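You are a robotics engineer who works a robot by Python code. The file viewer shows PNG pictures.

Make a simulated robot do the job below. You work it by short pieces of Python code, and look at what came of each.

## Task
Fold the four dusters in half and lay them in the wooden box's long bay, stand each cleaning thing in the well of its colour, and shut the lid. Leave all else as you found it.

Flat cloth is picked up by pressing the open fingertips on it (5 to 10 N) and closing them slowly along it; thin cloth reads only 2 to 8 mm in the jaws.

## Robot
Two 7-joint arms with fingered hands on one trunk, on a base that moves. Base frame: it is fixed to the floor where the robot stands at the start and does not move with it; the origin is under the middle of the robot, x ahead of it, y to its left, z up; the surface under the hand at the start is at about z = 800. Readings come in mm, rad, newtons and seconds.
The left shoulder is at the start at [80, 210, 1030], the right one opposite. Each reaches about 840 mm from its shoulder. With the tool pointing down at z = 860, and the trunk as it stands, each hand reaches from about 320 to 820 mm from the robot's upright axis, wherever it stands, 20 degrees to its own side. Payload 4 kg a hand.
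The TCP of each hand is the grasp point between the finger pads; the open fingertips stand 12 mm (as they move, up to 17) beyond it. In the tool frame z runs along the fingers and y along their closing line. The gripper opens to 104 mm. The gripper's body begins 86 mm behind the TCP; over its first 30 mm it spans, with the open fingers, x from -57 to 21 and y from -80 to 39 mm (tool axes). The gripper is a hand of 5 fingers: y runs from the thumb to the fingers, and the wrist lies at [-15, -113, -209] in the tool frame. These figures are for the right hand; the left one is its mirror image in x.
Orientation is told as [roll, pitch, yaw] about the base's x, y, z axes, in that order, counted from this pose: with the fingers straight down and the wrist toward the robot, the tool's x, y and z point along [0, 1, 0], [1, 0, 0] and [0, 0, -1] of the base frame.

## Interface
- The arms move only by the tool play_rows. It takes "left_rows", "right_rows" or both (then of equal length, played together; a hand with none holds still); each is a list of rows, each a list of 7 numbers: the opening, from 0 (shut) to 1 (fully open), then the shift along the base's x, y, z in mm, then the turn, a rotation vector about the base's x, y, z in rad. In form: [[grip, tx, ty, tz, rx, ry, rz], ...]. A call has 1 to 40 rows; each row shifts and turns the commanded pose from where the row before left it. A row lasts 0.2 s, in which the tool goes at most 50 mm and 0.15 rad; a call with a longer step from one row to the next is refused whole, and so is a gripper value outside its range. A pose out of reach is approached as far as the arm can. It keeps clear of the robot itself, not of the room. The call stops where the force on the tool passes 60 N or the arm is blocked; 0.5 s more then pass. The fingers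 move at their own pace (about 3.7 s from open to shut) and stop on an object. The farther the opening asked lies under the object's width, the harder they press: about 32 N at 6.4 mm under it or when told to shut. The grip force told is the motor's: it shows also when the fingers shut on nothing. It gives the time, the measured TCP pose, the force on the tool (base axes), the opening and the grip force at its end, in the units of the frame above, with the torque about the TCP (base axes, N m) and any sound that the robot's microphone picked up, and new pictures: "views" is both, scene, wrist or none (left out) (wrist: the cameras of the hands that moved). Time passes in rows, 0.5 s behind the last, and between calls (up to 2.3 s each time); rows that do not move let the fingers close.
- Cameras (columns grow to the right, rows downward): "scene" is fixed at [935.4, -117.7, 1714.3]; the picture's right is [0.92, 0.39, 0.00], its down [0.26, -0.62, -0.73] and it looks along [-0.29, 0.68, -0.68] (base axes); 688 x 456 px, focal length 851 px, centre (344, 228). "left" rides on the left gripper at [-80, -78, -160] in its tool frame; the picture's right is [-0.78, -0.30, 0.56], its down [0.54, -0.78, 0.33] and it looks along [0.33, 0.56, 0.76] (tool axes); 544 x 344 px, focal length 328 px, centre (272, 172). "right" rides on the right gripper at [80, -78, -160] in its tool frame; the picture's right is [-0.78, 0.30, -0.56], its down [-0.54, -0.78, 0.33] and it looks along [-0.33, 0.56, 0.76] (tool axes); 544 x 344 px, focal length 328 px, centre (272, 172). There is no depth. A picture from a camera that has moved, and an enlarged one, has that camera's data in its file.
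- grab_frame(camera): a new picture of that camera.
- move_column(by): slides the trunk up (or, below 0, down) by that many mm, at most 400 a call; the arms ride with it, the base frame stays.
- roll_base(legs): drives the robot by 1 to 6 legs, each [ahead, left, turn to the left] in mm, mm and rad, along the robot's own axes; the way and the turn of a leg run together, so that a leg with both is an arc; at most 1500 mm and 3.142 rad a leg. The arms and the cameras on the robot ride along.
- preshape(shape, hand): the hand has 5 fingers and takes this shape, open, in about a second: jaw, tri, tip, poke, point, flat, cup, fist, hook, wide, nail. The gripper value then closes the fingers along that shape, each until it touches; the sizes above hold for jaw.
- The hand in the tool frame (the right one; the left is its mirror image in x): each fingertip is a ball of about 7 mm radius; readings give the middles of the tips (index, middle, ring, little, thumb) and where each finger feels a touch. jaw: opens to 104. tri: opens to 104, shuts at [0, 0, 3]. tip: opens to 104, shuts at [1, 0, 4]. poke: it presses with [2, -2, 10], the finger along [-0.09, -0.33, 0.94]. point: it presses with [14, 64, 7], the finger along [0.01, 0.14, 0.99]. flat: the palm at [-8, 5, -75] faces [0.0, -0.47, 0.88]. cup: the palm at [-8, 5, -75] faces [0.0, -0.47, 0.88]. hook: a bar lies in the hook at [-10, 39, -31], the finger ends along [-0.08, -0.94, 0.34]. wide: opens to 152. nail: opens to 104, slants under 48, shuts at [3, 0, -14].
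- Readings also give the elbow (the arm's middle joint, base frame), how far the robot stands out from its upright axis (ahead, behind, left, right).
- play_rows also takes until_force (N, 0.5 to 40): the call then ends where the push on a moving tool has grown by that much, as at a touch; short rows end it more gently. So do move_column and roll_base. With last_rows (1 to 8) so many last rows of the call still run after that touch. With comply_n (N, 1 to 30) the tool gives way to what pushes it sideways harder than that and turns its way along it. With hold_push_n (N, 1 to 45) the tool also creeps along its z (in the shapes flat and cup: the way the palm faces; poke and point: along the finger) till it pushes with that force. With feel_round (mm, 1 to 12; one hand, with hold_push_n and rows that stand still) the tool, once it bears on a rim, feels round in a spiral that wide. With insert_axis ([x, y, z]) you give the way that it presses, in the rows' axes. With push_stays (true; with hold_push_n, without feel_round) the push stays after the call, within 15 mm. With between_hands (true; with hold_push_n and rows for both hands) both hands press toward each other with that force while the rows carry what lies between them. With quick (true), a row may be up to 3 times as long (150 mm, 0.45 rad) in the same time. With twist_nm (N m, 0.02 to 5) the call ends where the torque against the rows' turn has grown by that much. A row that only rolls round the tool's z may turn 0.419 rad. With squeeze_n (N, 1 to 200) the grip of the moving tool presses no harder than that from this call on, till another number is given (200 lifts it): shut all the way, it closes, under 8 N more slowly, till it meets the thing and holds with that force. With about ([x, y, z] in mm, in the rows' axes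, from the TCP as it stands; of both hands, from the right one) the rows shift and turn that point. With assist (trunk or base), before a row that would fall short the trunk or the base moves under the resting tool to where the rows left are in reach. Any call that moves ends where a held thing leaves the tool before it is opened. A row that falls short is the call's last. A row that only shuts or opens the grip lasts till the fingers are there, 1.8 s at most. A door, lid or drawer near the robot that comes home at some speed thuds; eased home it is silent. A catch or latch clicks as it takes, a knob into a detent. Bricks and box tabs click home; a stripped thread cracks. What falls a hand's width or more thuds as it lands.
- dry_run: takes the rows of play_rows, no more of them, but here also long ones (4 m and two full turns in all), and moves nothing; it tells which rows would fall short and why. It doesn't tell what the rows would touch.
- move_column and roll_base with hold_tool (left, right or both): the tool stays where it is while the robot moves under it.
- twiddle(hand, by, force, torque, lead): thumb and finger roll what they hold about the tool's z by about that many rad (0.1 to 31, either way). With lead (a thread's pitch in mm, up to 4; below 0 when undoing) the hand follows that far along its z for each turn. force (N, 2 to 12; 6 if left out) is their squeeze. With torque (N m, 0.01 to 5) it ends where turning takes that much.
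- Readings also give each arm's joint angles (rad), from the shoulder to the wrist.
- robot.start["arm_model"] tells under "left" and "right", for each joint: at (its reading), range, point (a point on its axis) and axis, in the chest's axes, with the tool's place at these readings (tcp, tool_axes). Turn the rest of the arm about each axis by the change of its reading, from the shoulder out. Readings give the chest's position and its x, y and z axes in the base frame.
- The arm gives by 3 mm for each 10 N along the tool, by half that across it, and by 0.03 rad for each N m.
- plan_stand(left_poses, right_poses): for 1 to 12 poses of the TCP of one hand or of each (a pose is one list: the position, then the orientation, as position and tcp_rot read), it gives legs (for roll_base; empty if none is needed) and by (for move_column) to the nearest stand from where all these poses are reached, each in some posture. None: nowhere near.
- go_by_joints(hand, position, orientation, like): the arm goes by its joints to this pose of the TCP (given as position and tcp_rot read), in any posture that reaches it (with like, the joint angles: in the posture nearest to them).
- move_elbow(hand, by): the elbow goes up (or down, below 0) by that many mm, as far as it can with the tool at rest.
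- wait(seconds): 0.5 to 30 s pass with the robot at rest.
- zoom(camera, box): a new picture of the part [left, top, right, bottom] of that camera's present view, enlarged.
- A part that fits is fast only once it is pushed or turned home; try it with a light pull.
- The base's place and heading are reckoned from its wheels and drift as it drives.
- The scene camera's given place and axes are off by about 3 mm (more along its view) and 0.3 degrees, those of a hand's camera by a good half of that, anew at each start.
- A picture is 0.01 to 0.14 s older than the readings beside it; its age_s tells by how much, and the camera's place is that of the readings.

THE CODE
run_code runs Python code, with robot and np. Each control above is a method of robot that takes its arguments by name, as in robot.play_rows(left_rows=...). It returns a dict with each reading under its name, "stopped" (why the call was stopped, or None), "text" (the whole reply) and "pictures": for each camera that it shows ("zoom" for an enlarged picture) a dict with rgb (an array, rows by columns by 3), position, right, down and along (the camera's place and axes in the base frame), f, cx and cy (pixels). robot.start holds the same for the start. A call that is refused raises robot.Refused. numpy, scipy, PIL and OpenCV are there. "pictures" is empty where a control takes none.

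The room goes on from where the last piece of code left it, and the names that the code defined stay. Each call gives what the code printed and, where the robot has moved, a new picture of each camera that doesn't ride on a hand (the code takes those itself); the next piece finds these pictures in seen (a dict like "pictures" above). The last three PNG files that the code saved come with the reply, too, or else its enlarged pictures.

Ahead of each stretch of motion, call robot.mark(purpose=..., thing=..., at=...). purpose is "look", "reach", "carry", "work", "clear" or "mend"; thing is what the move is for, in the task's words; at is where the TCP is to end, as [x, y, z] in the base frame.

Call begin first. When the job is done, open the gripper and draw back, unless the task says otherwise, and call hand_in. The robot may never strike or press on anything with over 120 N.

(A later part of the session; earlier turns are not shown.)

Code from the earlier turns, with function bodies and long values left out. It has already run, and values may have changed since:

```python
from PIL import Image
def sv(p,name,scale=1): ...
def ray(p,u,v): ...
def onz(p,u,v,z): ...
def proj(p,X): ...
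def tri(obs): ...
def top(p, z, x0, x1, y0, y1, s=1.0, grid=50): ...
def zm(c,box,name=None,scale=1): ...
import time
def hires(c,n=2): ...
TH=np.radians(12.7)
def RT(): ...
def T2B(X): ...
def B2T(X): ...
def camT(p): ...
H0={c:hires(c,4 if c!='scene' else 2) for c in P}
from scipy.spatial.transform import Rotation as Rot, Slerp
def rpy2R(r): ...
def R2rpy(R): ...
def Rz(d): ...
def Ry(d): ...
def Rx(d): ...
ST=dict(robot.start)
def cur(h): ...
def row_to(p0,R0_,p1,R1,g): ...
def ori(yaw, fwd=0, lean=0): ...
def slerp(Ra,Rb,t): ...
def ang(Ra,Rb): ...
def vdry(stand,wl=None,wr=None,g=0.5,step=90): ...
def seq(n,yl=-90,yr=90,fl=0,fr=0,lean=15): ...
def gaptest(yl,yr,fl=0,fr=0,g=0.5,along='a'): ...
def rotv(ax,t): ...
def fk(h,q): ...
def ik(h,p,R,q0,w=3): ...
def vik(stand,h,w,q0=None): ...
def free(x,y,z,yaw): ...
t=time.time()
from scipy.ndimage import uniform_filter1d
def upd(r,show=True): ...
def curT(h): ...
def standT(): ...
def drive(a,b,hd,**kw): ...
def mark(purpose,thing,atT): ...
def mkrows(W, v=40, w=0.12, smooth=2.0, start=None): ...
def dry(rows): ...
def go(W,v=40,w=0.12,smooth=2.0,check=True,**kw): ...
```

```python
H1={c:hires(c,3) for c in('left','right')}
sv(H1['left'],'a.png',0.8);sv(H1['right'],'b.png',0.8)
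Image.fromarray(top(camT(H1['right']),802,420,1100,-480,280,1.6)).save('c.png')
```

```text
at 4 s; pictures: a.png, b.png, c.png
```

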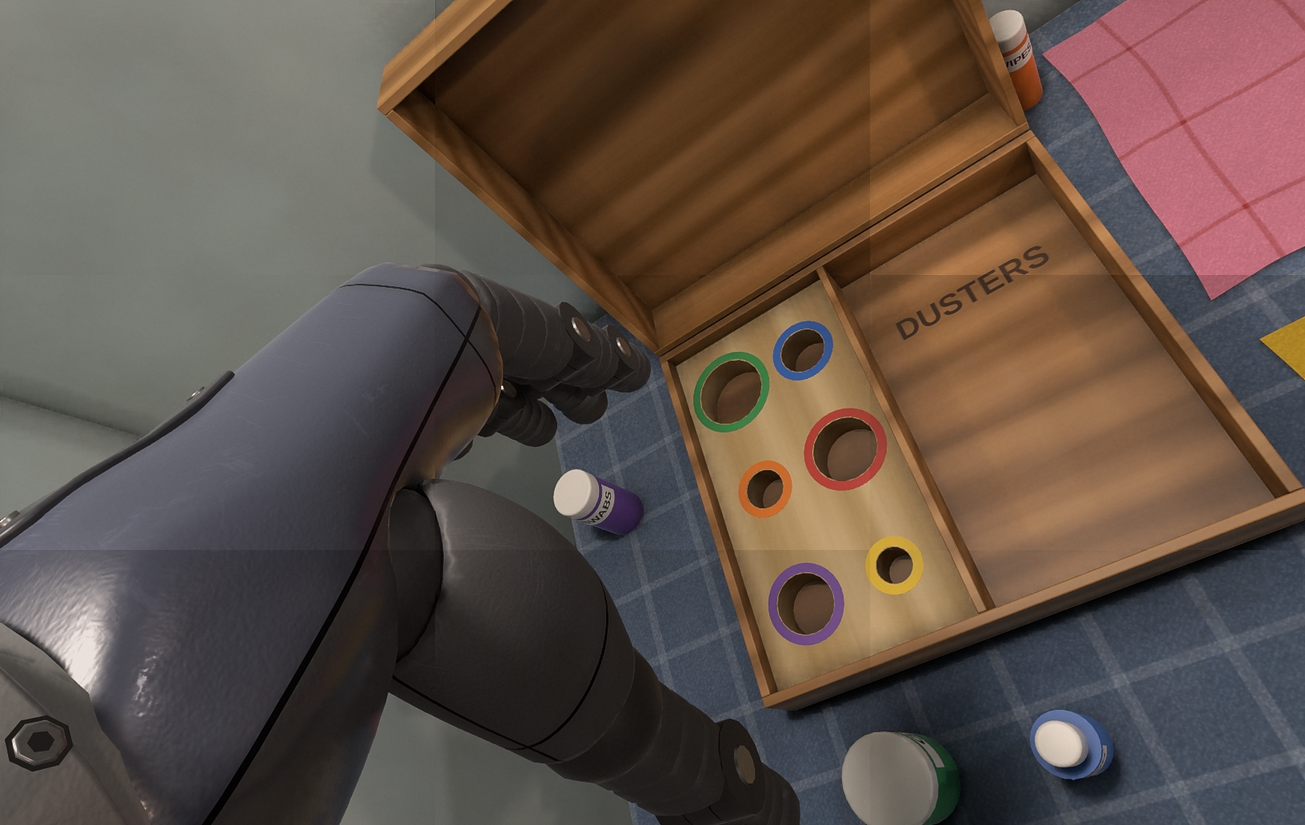

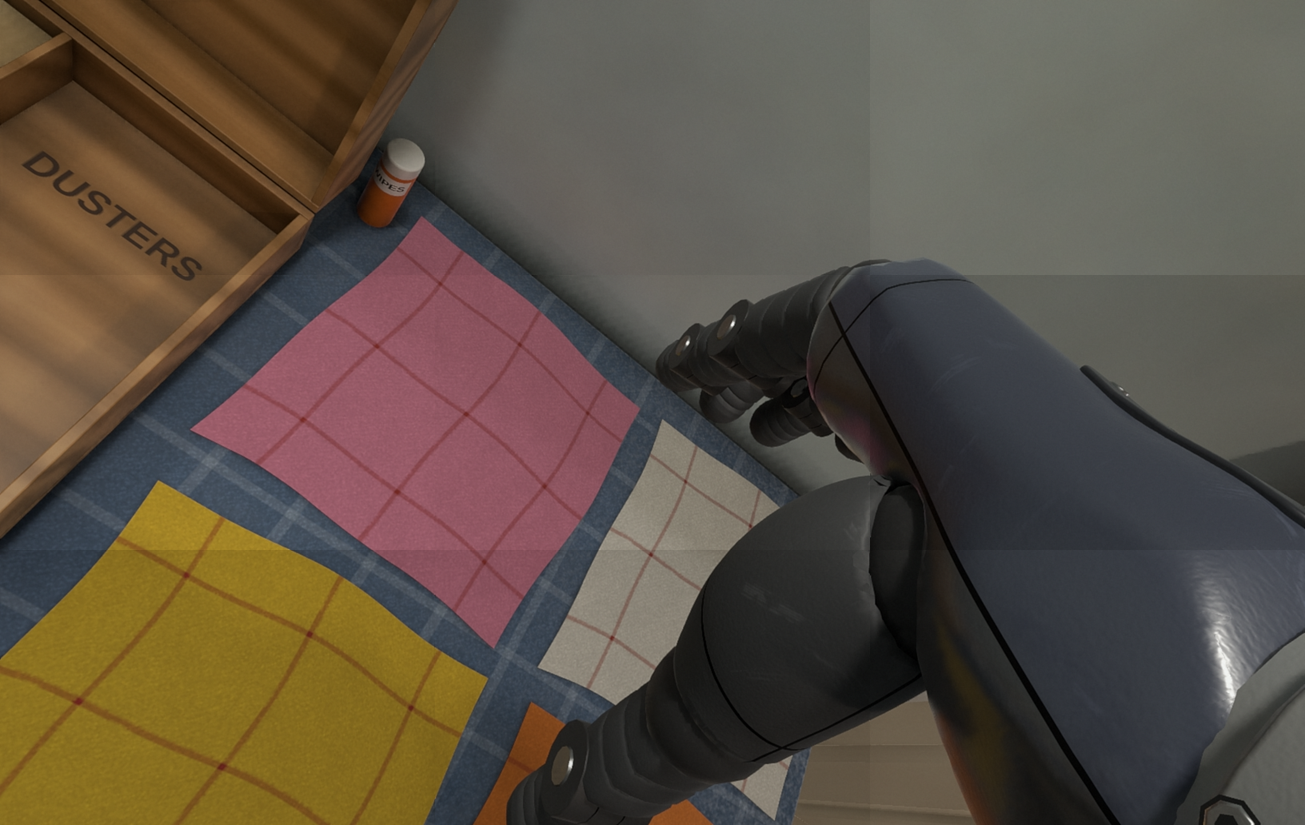

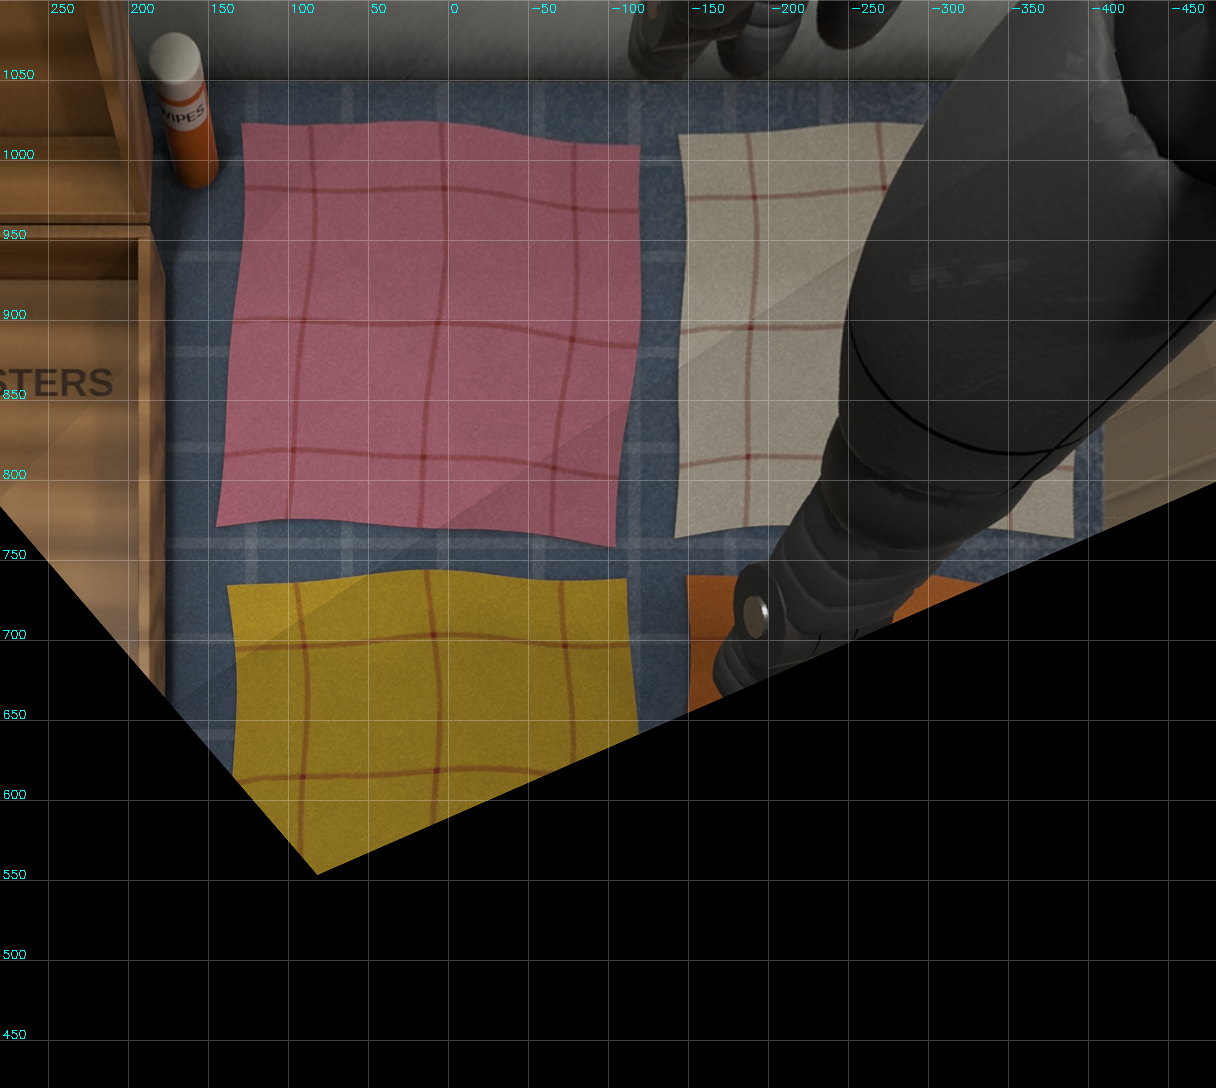

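```python
def chestT():
    return B2T(ST['chest position']),RT().T@np.array(ST['chest axes']).T
def fkT(h,q):
    c,C=chestT();p,R,pts=fk(h,q);return C@p+c,C@R,pts@C.T+c
def ikT(h,p,R,q0):
    c,C=chestT();return ik(h,C.T@(np.array(p,float)-c),C.T@R,np.array(q0,float))
def jpath(h,q1,n=10):
    q0=np.array(ST[h+'_joint angles'])
    for t in np.linspace(0,1,n+1):
        p,R,pts=fkT(h,q0+(q1-q0)*t);print('%.1f tcp'%t,p.round(),'z',R[:,2].round(2),'elb',pts[3].round(),'wr',pts[5].round())
qR,e=ikT('right',(704,-274,930),ori(85),[1.05,1.36,-1.3,1.69,1.84,-1.4,-0.78]);print(qR,e)
jpath('right',qR)
rows=mkrows({'right':[((720,-150,1060),ori(20),.48),((704,-274,930),ori(85),.48),((704,-274,812),ori(85),.48)]});print(dry(rows))
```

```text
[ 1.03992815  1.36239874 -1.30156926  1.66687068  1.84552251 -1.39984502
 -0.79772988] 0.012944528303770087
0.0 tcp [ 677.   -2. 1196.] z [-0.  0. -1.] elb [ 433.  -45. 1137.] wr [ 566.  -27. 1406.]
0.1 tcp [ 734.  -27. 1228.] z [ 0.19  0.02 -0.98] elb [ 496.  -73. 1126.] wr [ 587.  -66. 1412.]
0.2 tcp [ 777.  -52. 1255.] z [ 0.37 -0.02 -0.93] elb [ 550. -115. 1115.] wr [ 603.  -97. 1411.]
0.3 tcp [ 808.  -74. 1267.] z [ 0.51 -0.08 -0.85] elb [ 593. -169. 1105.] wr [ 617. -122. 1401.]
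0.4 tcp [ 831.  -94. 1259.] z [ 0.61 -0.15 -0.78] elb [ 623. -231. 1096.] wr [ 634. -144. 1384.]
0.5 tcp [ 847. -114. 1227.] z [ 0.64 -0.21 -0.74] elb [ 637. -297. 1088.] wr [ 655. -167. 1358.]
0.6 tcp [ 853. -140. 1173.] z [ 0.63 -0.24 -0.74] elb [ 636. -365. 1080.] wr [ 678. -196. 1325.]
0.7 tcp [ 844. -175. 1105.] z [ 0.56 -0.25 -0.79] elb [ 620. -431. 1072.] wr [ 699. -233. 1285.]
0.8 tcp [ 816. -214. 1033.] z [ 0.42 -0.22 -0.88] elb [ 589. -490. 1065.] wr [ 714. -279. 1239.]
0.9 tcp [ 766. -250.  971.] z [ 0.23 -0.15 -0.96] elb [ 546. -540. 1059.] wr [ 719. -332. 1190.]
1.0 tcp [ 704. -274.  930.] z [ 0. -0. -1.] elb [ 494. -580. 1052.] wr [ 709. -388. 1139.]
every row is in reach
at 4 s; pictures: scene
```

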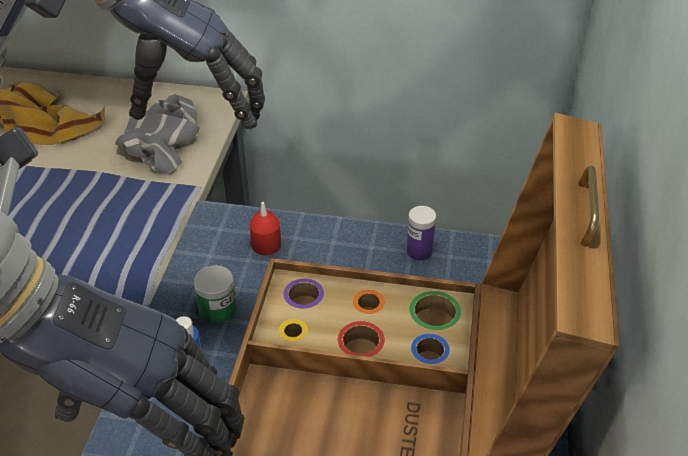

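```python
G=0.48
W={'right':[((720,-150,1060),ori(20),G),((704,-274,900),ori(85),G)],
   'left':[((560,60,1060),ori(-40),G),((529,-274,900),ori(-85),G)]}
rows=mkrows(W,45,0.13);print(len(rows['left_rows']),dry(rows))
r2={'right_rows':rows['right_rows']+[[G,0,0,0,0,0,0.14]]*9};print(dry(r2))
```

```text
19 left hand would fall short: row 13, 14 (row 13: the arm would meet the other arm; short by 38.0 mm and 0.087 rad; another posture of the arm reaches the last pose; with assist the robot looks for a place from which the rows are in reach) | right hand would fall short: row 13, 14 (row 13: the arm would meet the other arm; short by 22.0 mm and 0.122 rad; another posture of the arm reaches the last pose; with assist the robot looks for a place from which the rows are in reach)
right hand would fall short: row 27, 28 (row 27: the arm would meet the robot's body; short by 0.0 mm and 0.14 rad; another posture of the arm reaches the last pose; with assist the robot looks for a place from which the rows are in reach)
at 4 s; pictures: scene
```

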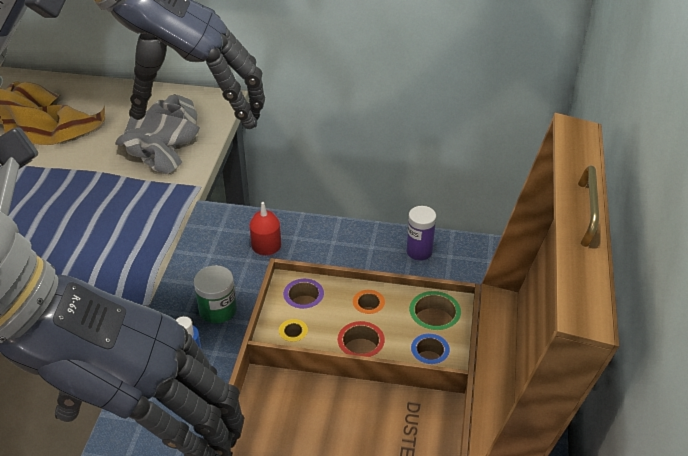

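```python
def gbj(h,p,R,like):
    return upd(robot.go_by_joints(hand=h,position=[float(v) for v in T2B(p)],orientation=[float(v) for v in R2rpy(RT()@R)],like=[float(v) for v in like]))
mark('reach','orange duster',(704,-274,815))
gbj('right',(704,-274,930),ori(85),qR)
W={'right':[((704,-274,910),ori(85),G),((704,-274,880),ori(85),G)],
   'left':[((550,0,1030),ori(-55),G),((529,-274,880),ori(-85),G)]}
rows=mkrows(W,45,0.13);print(len(rows['left_rows']),dry(rows))
p=hires('right',2);sv(p,'a.png');Image.fromarray(top(camT(p),802,420,1100,-480,80,1.6)).save('c.png')
```

```text
t 9.2 stopped=None
 left T[ 601.6  359.2 1200.5] rpyT[-0.1  0.1  5. ] F[-0.9  0.3  1.4] open 103.8 grip 0.1 elbT[ 302.  384. 1173.] q[ 1.44  1.8  -0.66  1.36  1.63 -1.85  0.06]
 right T[ 704.  -274.   930.2] rpyT[ 0.2 -0.1 85.2] F[-1.6  1.  -0.8] open 103.6 grip 0.0 elbT[ 494. -574. 1037.] q[ 1.03  1.31 -1.25  1.67  1.8  -1.46 -0.79]
18 every row is in reach
at 9 s; pictures: scene, a.png, c.png
```

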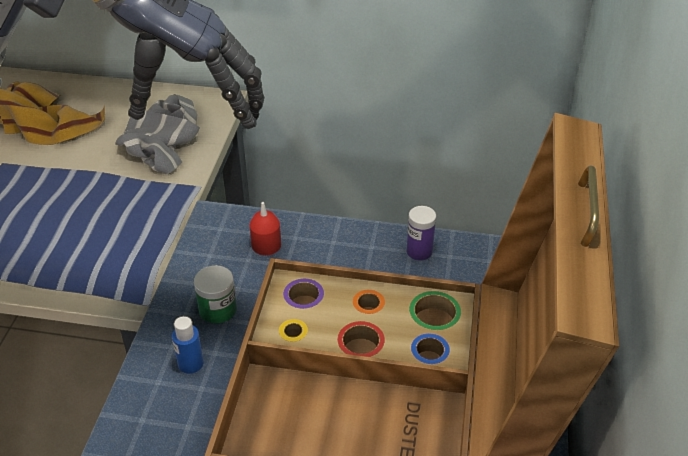

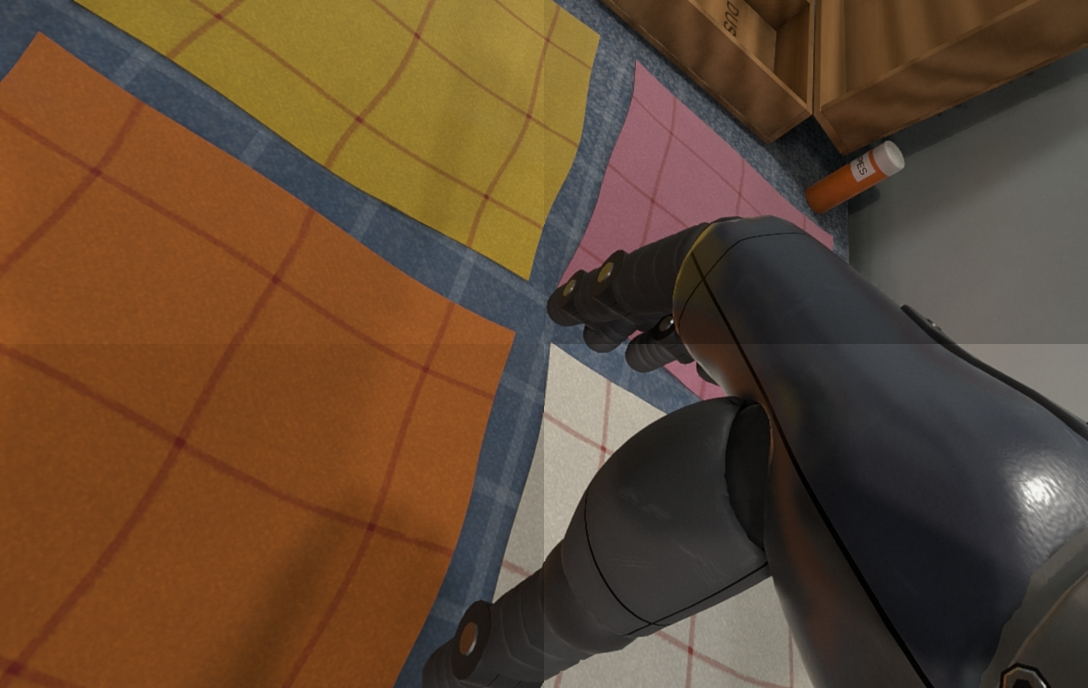

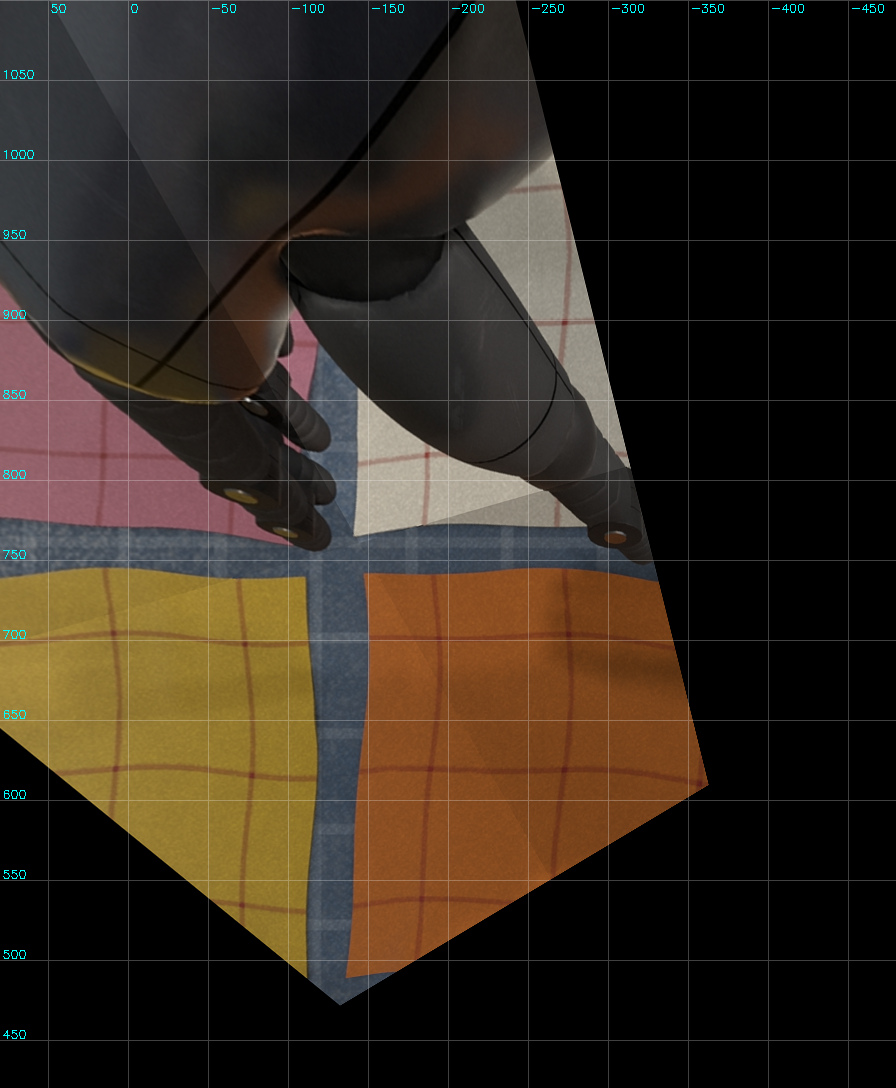

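```python
mark('reach','orange duster',(529,-265,815))
W={'right':[((705,-275,900),ori(85),G),((706,-275,840),ori(85),G)],
   'left':[((545,-20,1000),ori(-60),G),((529,-265,840),ori(-87),G)]}
r=go(W,45,0.13)
print(ST['left_fingertips'],ST['right_fingertips'])
pl=hires('left',2);pr=hires('right',2);sv(pl,'a.png');sv(pr,'b.png')
Image.fromarray(np.hstack([top(camT(p),802,450,800,-450,-100,2) for p in(pl,pr)])).save('c.png')
```

```text
t 14.2 stopped=None
 left T[ 529.1 -265.3  840.5] rpyT[  0.    0.2 -87.1] F[-3.   0.3 -0.9] open 49.9 grip 0.1 elbT[ 586.  145. 1036.] q[ 0.04  1.29 -1.61  1.8   1.17 -0.97  0.19]
 right T[ 705.4 -275.5  839.5] rpyT[-0.3  0.  84.8] F[ 1.2  2.5 -0.3] open 49.9 grip 0.0 elbT[ 471. -565.  987.] q[ 1.07  1.13 -1.4   1.65  1.63 -1.34 -0.91]
  > left joints allow a turn about the tool's z of: [2.967, -1.745]
  > right joints allow a turn about the tool's z of: [2.094, -2.443]
[[-5.3, 32.1, 3.7], [11.6, 31.5, 4.3], [27.0, 32.9, 0.3], [42.8, 34.5, -11.8], [0.1, -34.0, 3.2]] [[6.5, 31.6, 3.1], [-10.9, 31.7, 3.0], [-26.9, 32.7, -0.1], [-42.6, 34.8, -11.5], [-1.1, -32.1, 1.2]]
at 14 s; pictures: scene, a.png, b.png, c.png
```

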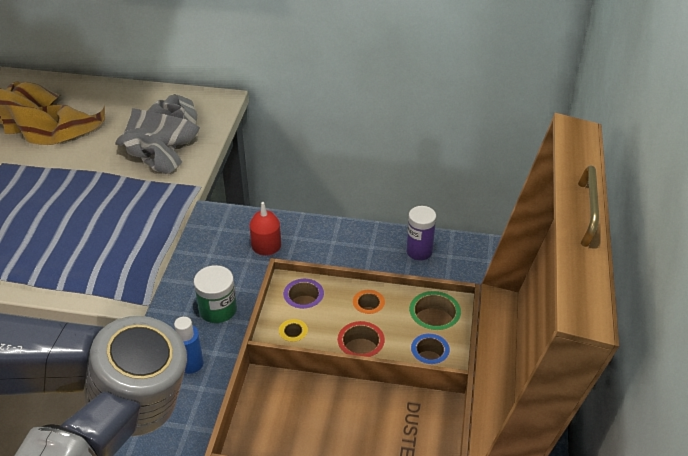

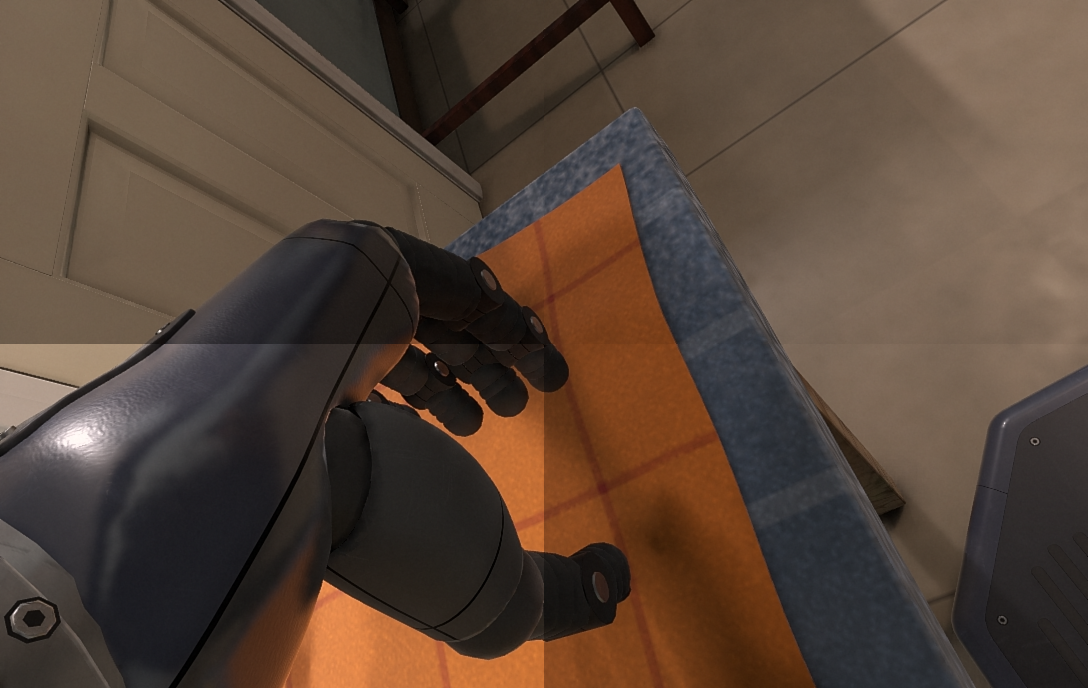

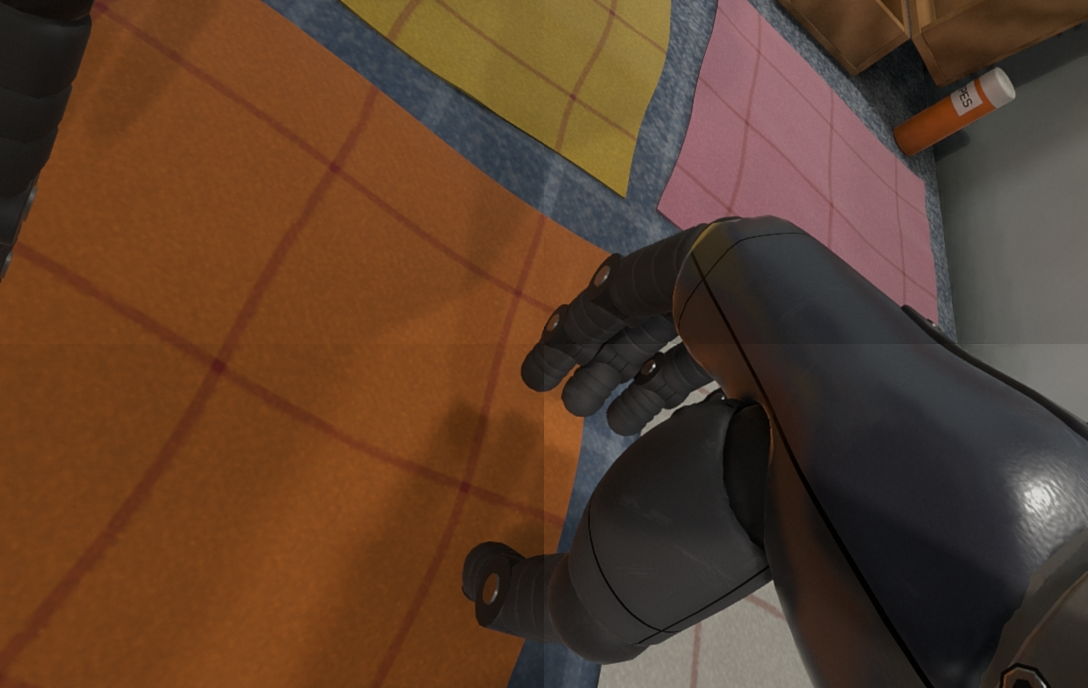

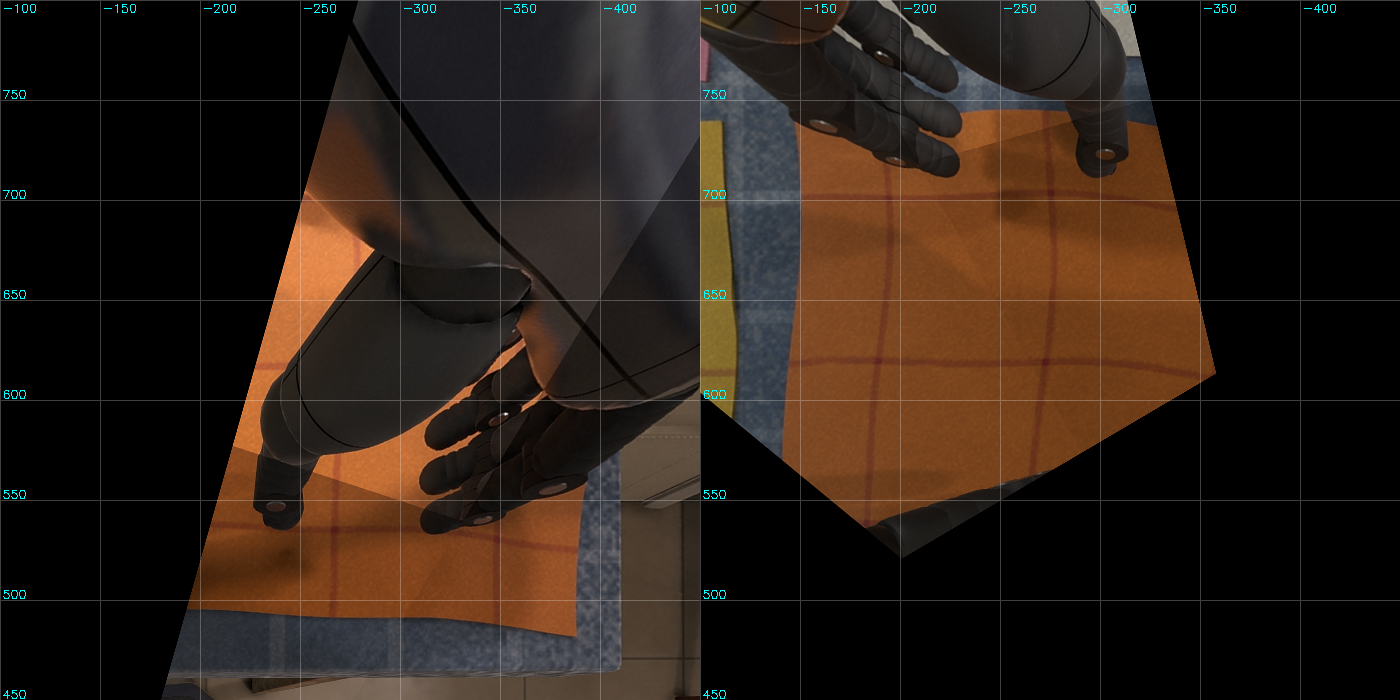

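```python
mark('reach','orange duster',(529,-267,812))
W={'right':[((706,-275.5,820),ori(85),G,8),((706,-275.5,806),ori(85),G,3)],
   'left':[((529,-267,820),ori(-87),G),((529,-267,806),ori(-87),G)]}
r=go(W,smooth=1,until_force=6)
print(ST['left_fingertips'],ST['right_fingertips'])
```

```text
t 16.7 stopped=stopped in row 9 (left hand): the force on the tool changed by as much as was asked; the commanded pose now lies on the row's line, as far along as the tool got
 left T[ 527.9 -267.3  812.4] rpyT[  0.   -0.3 -87.1] F[-0.7  0.3  1. ] open 49.7 grip 0.0 elbT[ 579.  146. 1018.] q[ 0.05  1.22 -1.66  1.77  1.1  -0.92  0.18]
 right T[ 705.9 -275.2  812.8] rpyT[ 0.2  0.  84.9] F[1.1 1.5 2.6] open 48.6 grip 0.0 elbT[ 467. -561.  977.] q[ 1.08  1.08 -1.45  1.61  1.6  -1.31 -0.96]
  > left joints allow a turn about the tool's z of: [2.967, -2.793]
  > right joints allow a turn about the tool's z of: [2.094, -2.443]
  > stopped in row 9 (left hand): the force on the tool changed by as much as was asked; the commanded pose now lies on the row's line, as far along as the tool got
[[-5.8, 31.2, 3.9], [11.6, 31.5, 4.3], [27.0, 32.9, 0.3], [42.8, 34.5, -11.8], [0.1, -34.0, 3.2]] [[5.5, 32.1, 4.6], [-10.6, 31.8, 3.7], [-26.9, 32.7, -0.1], [-42.6, 34.8, -11.5], [0.1, -33.1, 3.1]]
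at 17 s; pictures: scene
```

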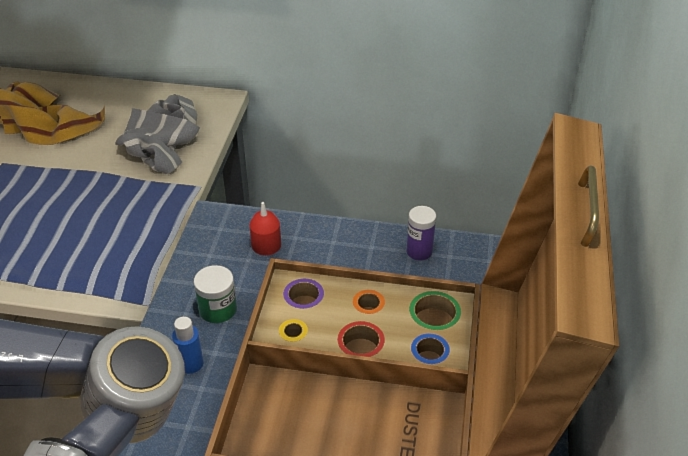

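```python
def pinch(G=0.48,n=10,F=8):
    gs=[G]*4+list(np.linspace(G,0,n+1)[1:])+[0]
    rows=[[float(g),0,0,0,0,0,0] for g in gs]
    return upd(robot.play_rows(left_rows=rows,right_rows=rows,hold_push_n=F))
mark('work','orange duster',(529,-267,811))
r=pinch()
print(ST['left_fingertips'],ST['right_fingertips'])
def both(n=2):
    pl=hires('left',n);pr=hires('right',n);sv(pl,'a.png');sv(pr,'b.png');return pl,pr
pl,pr=both()
Image.fromarray(np.hstack([top(camT(p),802,450,800,-450,-100,2) for p in(pl,pr)])).save('c.png')
```

```text
t 18.6 stopped=stopped in row 6 (left hand): the held thing left the tool; the commanded pose is now the measured one
 left T[ 527.7 -267.1  812.4] rpyT[ -0.1  -0.6 -87.1] F[-2.1  3.5  6.5] open 37.4 grip 0.0 elbT[ 579.  147. 1016.] q[ 0.05  1.21 -1.66  1.78  1.1  -0.91  0.17]
 right T[ 705.6 -273.7  812.3] rpyT[ 0.1 -0.4 84.9] F[2.2 1.  3.7] open 36.3 grip 0.1 elbT[ 466. -560.  975.] q[ 1.08  1.07 -1.45  1.61  1.6  -1.3  -0.96]
  > left_mean force: [-1.26, -0.09, 6.05]
  > right_mean force: [0.95, 2.29, 5.66]
  > left joints allow a turn about the tool's z of: [2.967, -2.793]
  > right joints allow a turn about the tool's z of: [2.094, -2.443]
  > stopped in row 6 (left hand): the held thing left the tool; the commanded pose is now the measured one
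[[-6.0, 25.9, 3.6], [11.3, 27.1, 4.6], [27.9, 27.1, -0.4], [41.8, 30.2, -11.9], [-0.6, -27.6, 2.5]] [[6.6, 28.0, 3.3], [-10.7, 25.1, 4.5], [-27.3, 27.8, -0.1], [-43.1, 30.0, -12.4], [-0.5, -25.4, 2.8]]
at 19 s; pictures: scene, a.png, b.png, c.png
```

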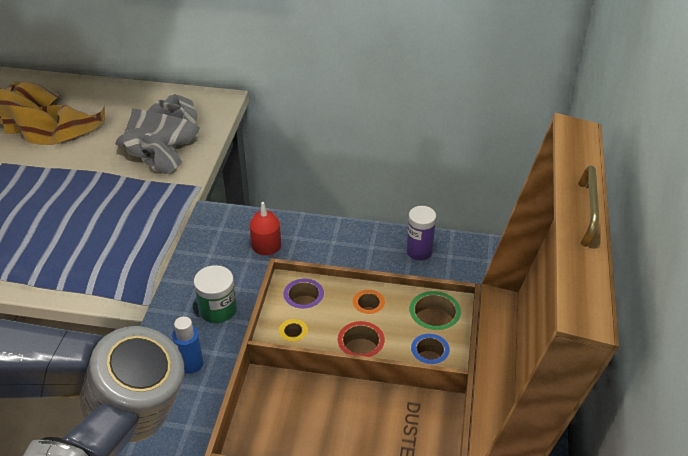

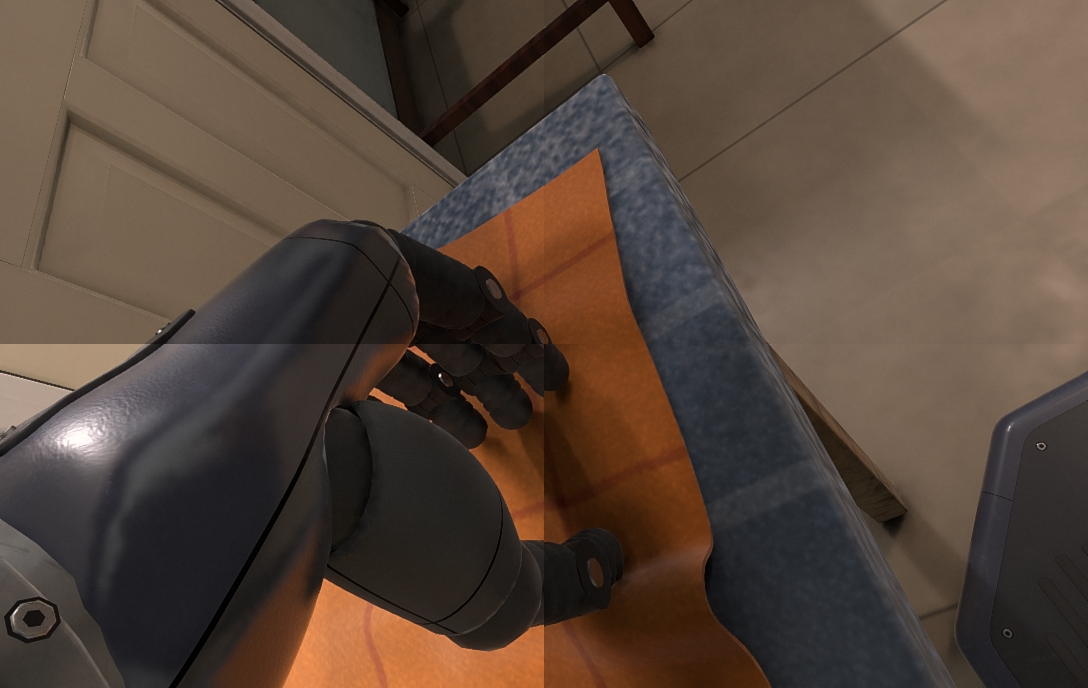

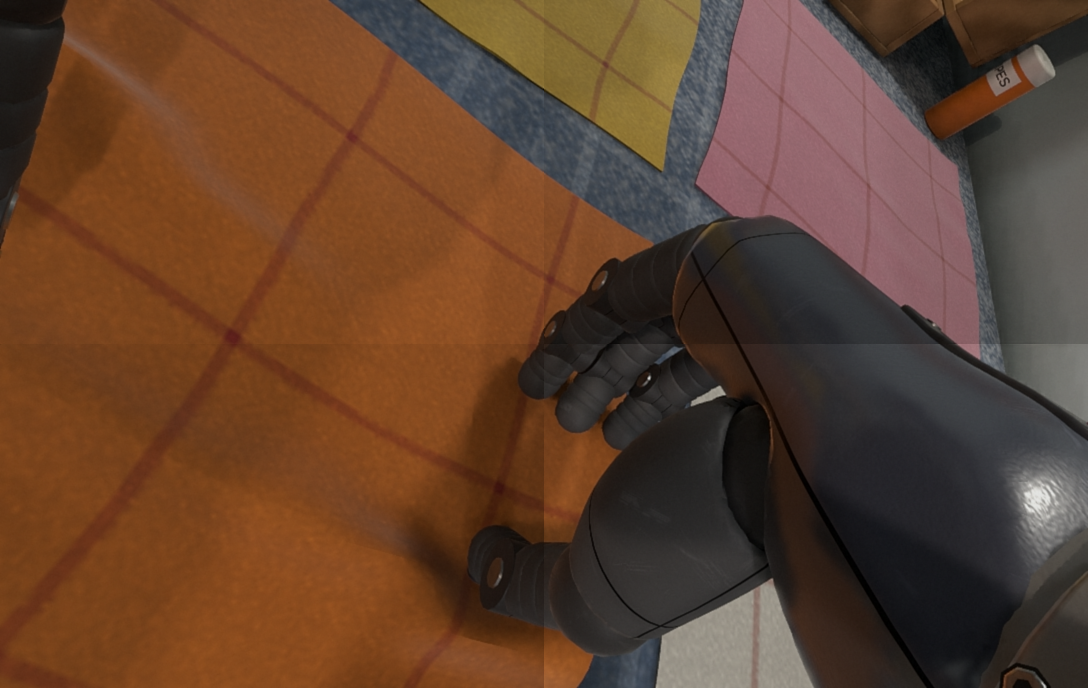

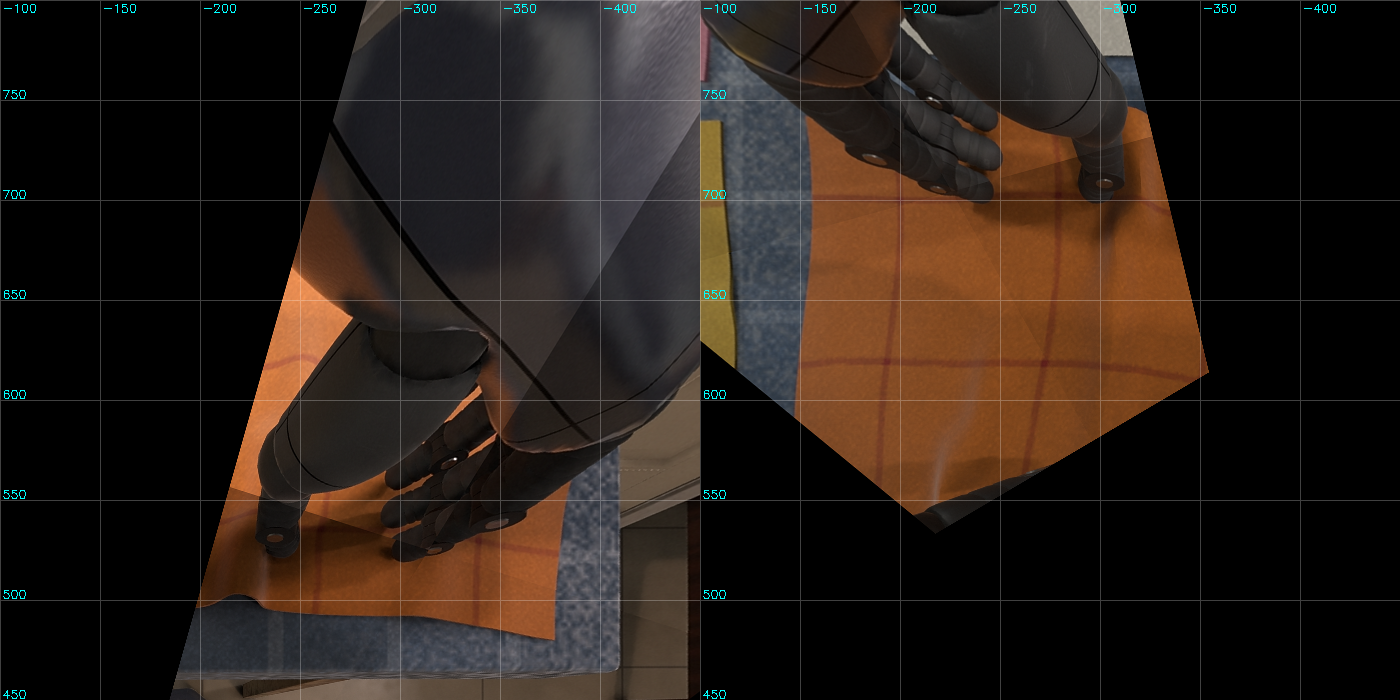

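```python
print(r['text'])
zm('left',[220,160,400,330],'a.png',2);zm('right',[160,160,340,330],'b.png',2)
```

```text
t: 18.6
left_position: [573.5, -144.6, 812.4]
left_tcp_rot: [-0.002, -0.01, -1.298]
left_ft_force: [-2.8, 3.0, 6.5]
left_mean force: [-1.26, -0.09, 6.05]
left_ft_torque: [-0.18, -0.28, 0.09]
left_opening: 37.4
left_grip_force: 0.0
left_shape: jaw
left_fingertips: [[-6.0, 25.9, 3.6], [11.3, 27.1, 4.6], [27.9, 27.1, -0.4], [41.8, 30.2, -11.9], [-0.6, -27.6, 2.5]]
left_joint angles: [0.052, 1.211, -1.658, 1.775, 1.098, -0.911, 0.169]
left_elbow: [532.0, 271.0, 1016.0]
right_position: [748.5, -111.9, 812.3]
right_tcp_rot: [0.002, -0.007, 1.703]
right_ft_force: [1.9, 1.5, 3.7]
right_mean force: [0.95, 2.29, 5.66]
right_ft_torque: [-0.32, 0.24, -0.04]
right_opening: 36.3
right_grip_force: 0.1
right_shape: jaw
right_fingertips: [[6.6, 28.0, 3.3], [-10.7, 25.1, 4.5], [-27.3, 27.8, -0.1], [-43.1, 30.0, -12.4], [-0.5, -25.4, 2.8]]
right_joint angles: [1.079, 1.073, -1.45, 1.609, 1.6, -1.304, -0.963]
right_elbow: [578.0, -444.0, 975.0]
left joints allow a turn about the tool's z of: [2.967, -2.793]
right joints allow a turn about the tool's z of: [2.094, -2.443]
trunk travel left (down, up): [-495.0, 345.0]
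robot x, y, heading: [266.1, -73.3, 0.313]
stands out: [520.0, 270.0, 300.0, 530.0]
chest position: [265.5, -71.6, 1120.2]
chest axes: [[0.9526, 0.3043, -0.0018], [-0.3043, 0.9526, 0.0004], [0.0019, 0.0001, 1.0]]
stopped in row 6 (left hand): the held thing left the tool; the commanded pose is now the measured one
at 19 s; pictures: a.png, b.png
```

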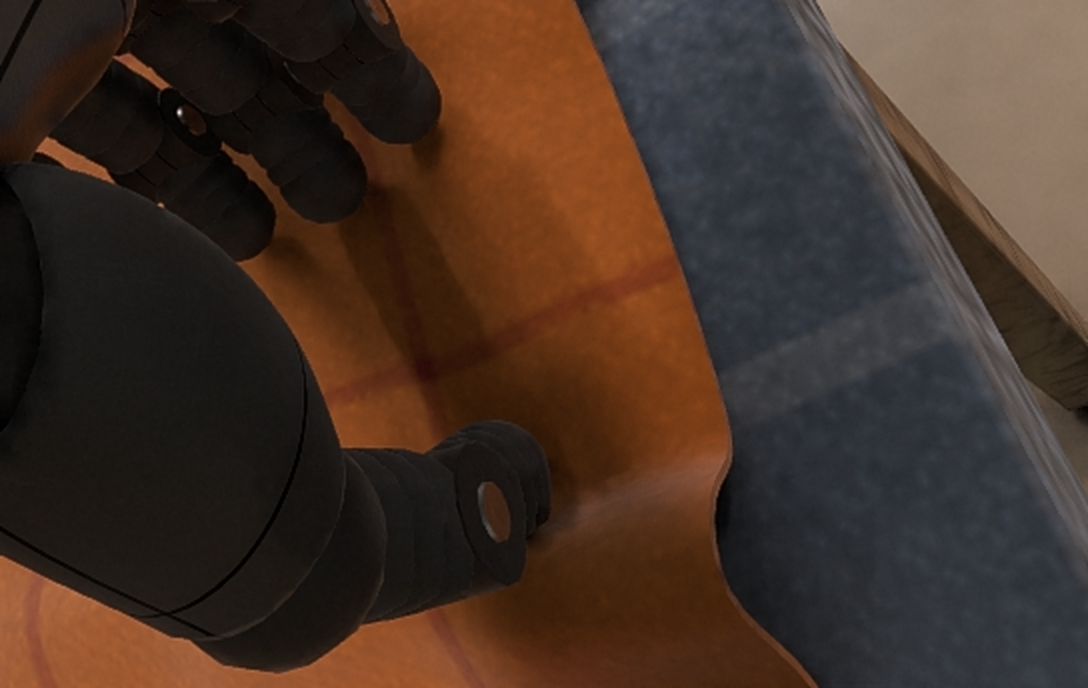

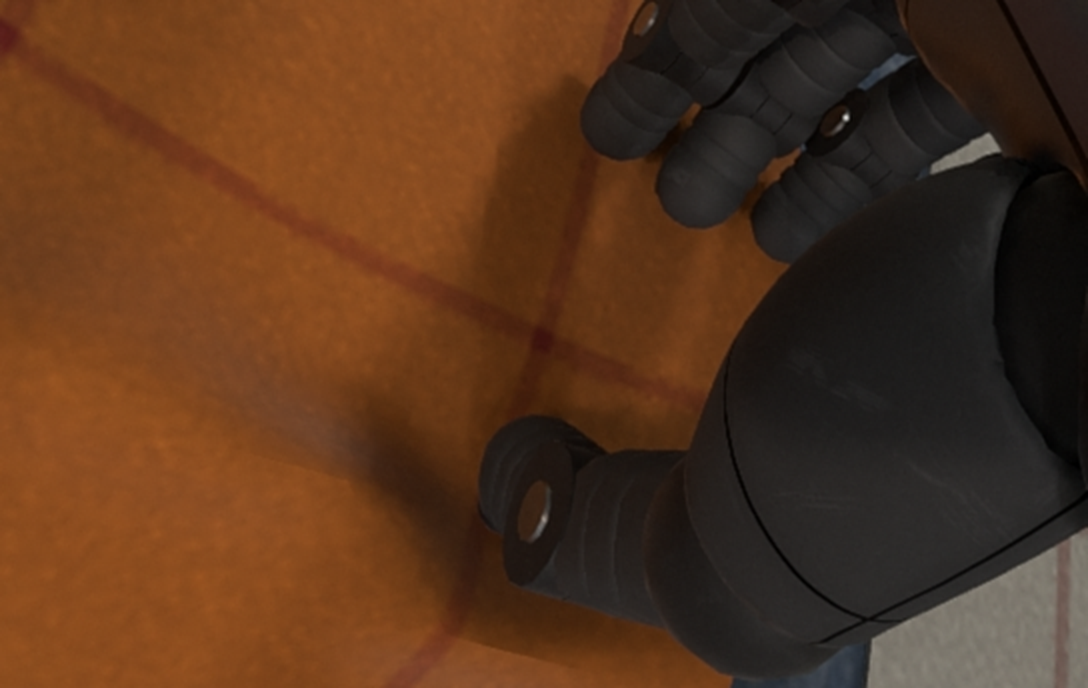

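```python
mark('mend','orange duster',(528,-260,812))
W={'right':[((705.5,-275,818),ori(85,0,-0.8),.5,4),((705.5,-278.5,818),ori(85,0,-0.8),.5,2),((705.5,-278.5,813),ori(85,0,-0.8),.5,4)],
   'left':[((528,-266,818),ori(-87,0,0.8),.5),((528,-260,818),ori(-87,0,0.8),.5),((528,-260,813),ori(-87,0,0.8),.5)]}
r=go(W,smooth=1)
pl,pr=both()
Image.fromarray(np.hstack([top(camT(p),802,450,800,-450,-100,2) for p in(pl,pr)])).save('c.png')
```

```text
t 20.7 stopped=None
 left T[ 528.7 -260.9  812.1] rpyT[  0.   -0.5 -87.1] F[-1.   0.   3.4] open 52.4 grip 0.1 elbT[ 577.  153. 1016.] q[ 0.08  1.21 -1.66  1.79  1.1  -0.92  0.16]
 right T[ 705.1 -278.8  812.4] rpyT[ 0.2 -0.3 84.9] F[0.2 3.4 1.4] open 50.6 grip 0.0 elbT[ 464. -562.  975.] q[ 1.09  1.07 -1.45  1.61  1.6  -1.31 -0.97]
  > left joints allow a turn about the tool's z of: [2.967, -2.793]
  > right joints allow a turn about the tool's z of: [2.269, -2.443]
at 21 s; pictures: scene, a.png, b.png, c.png
```

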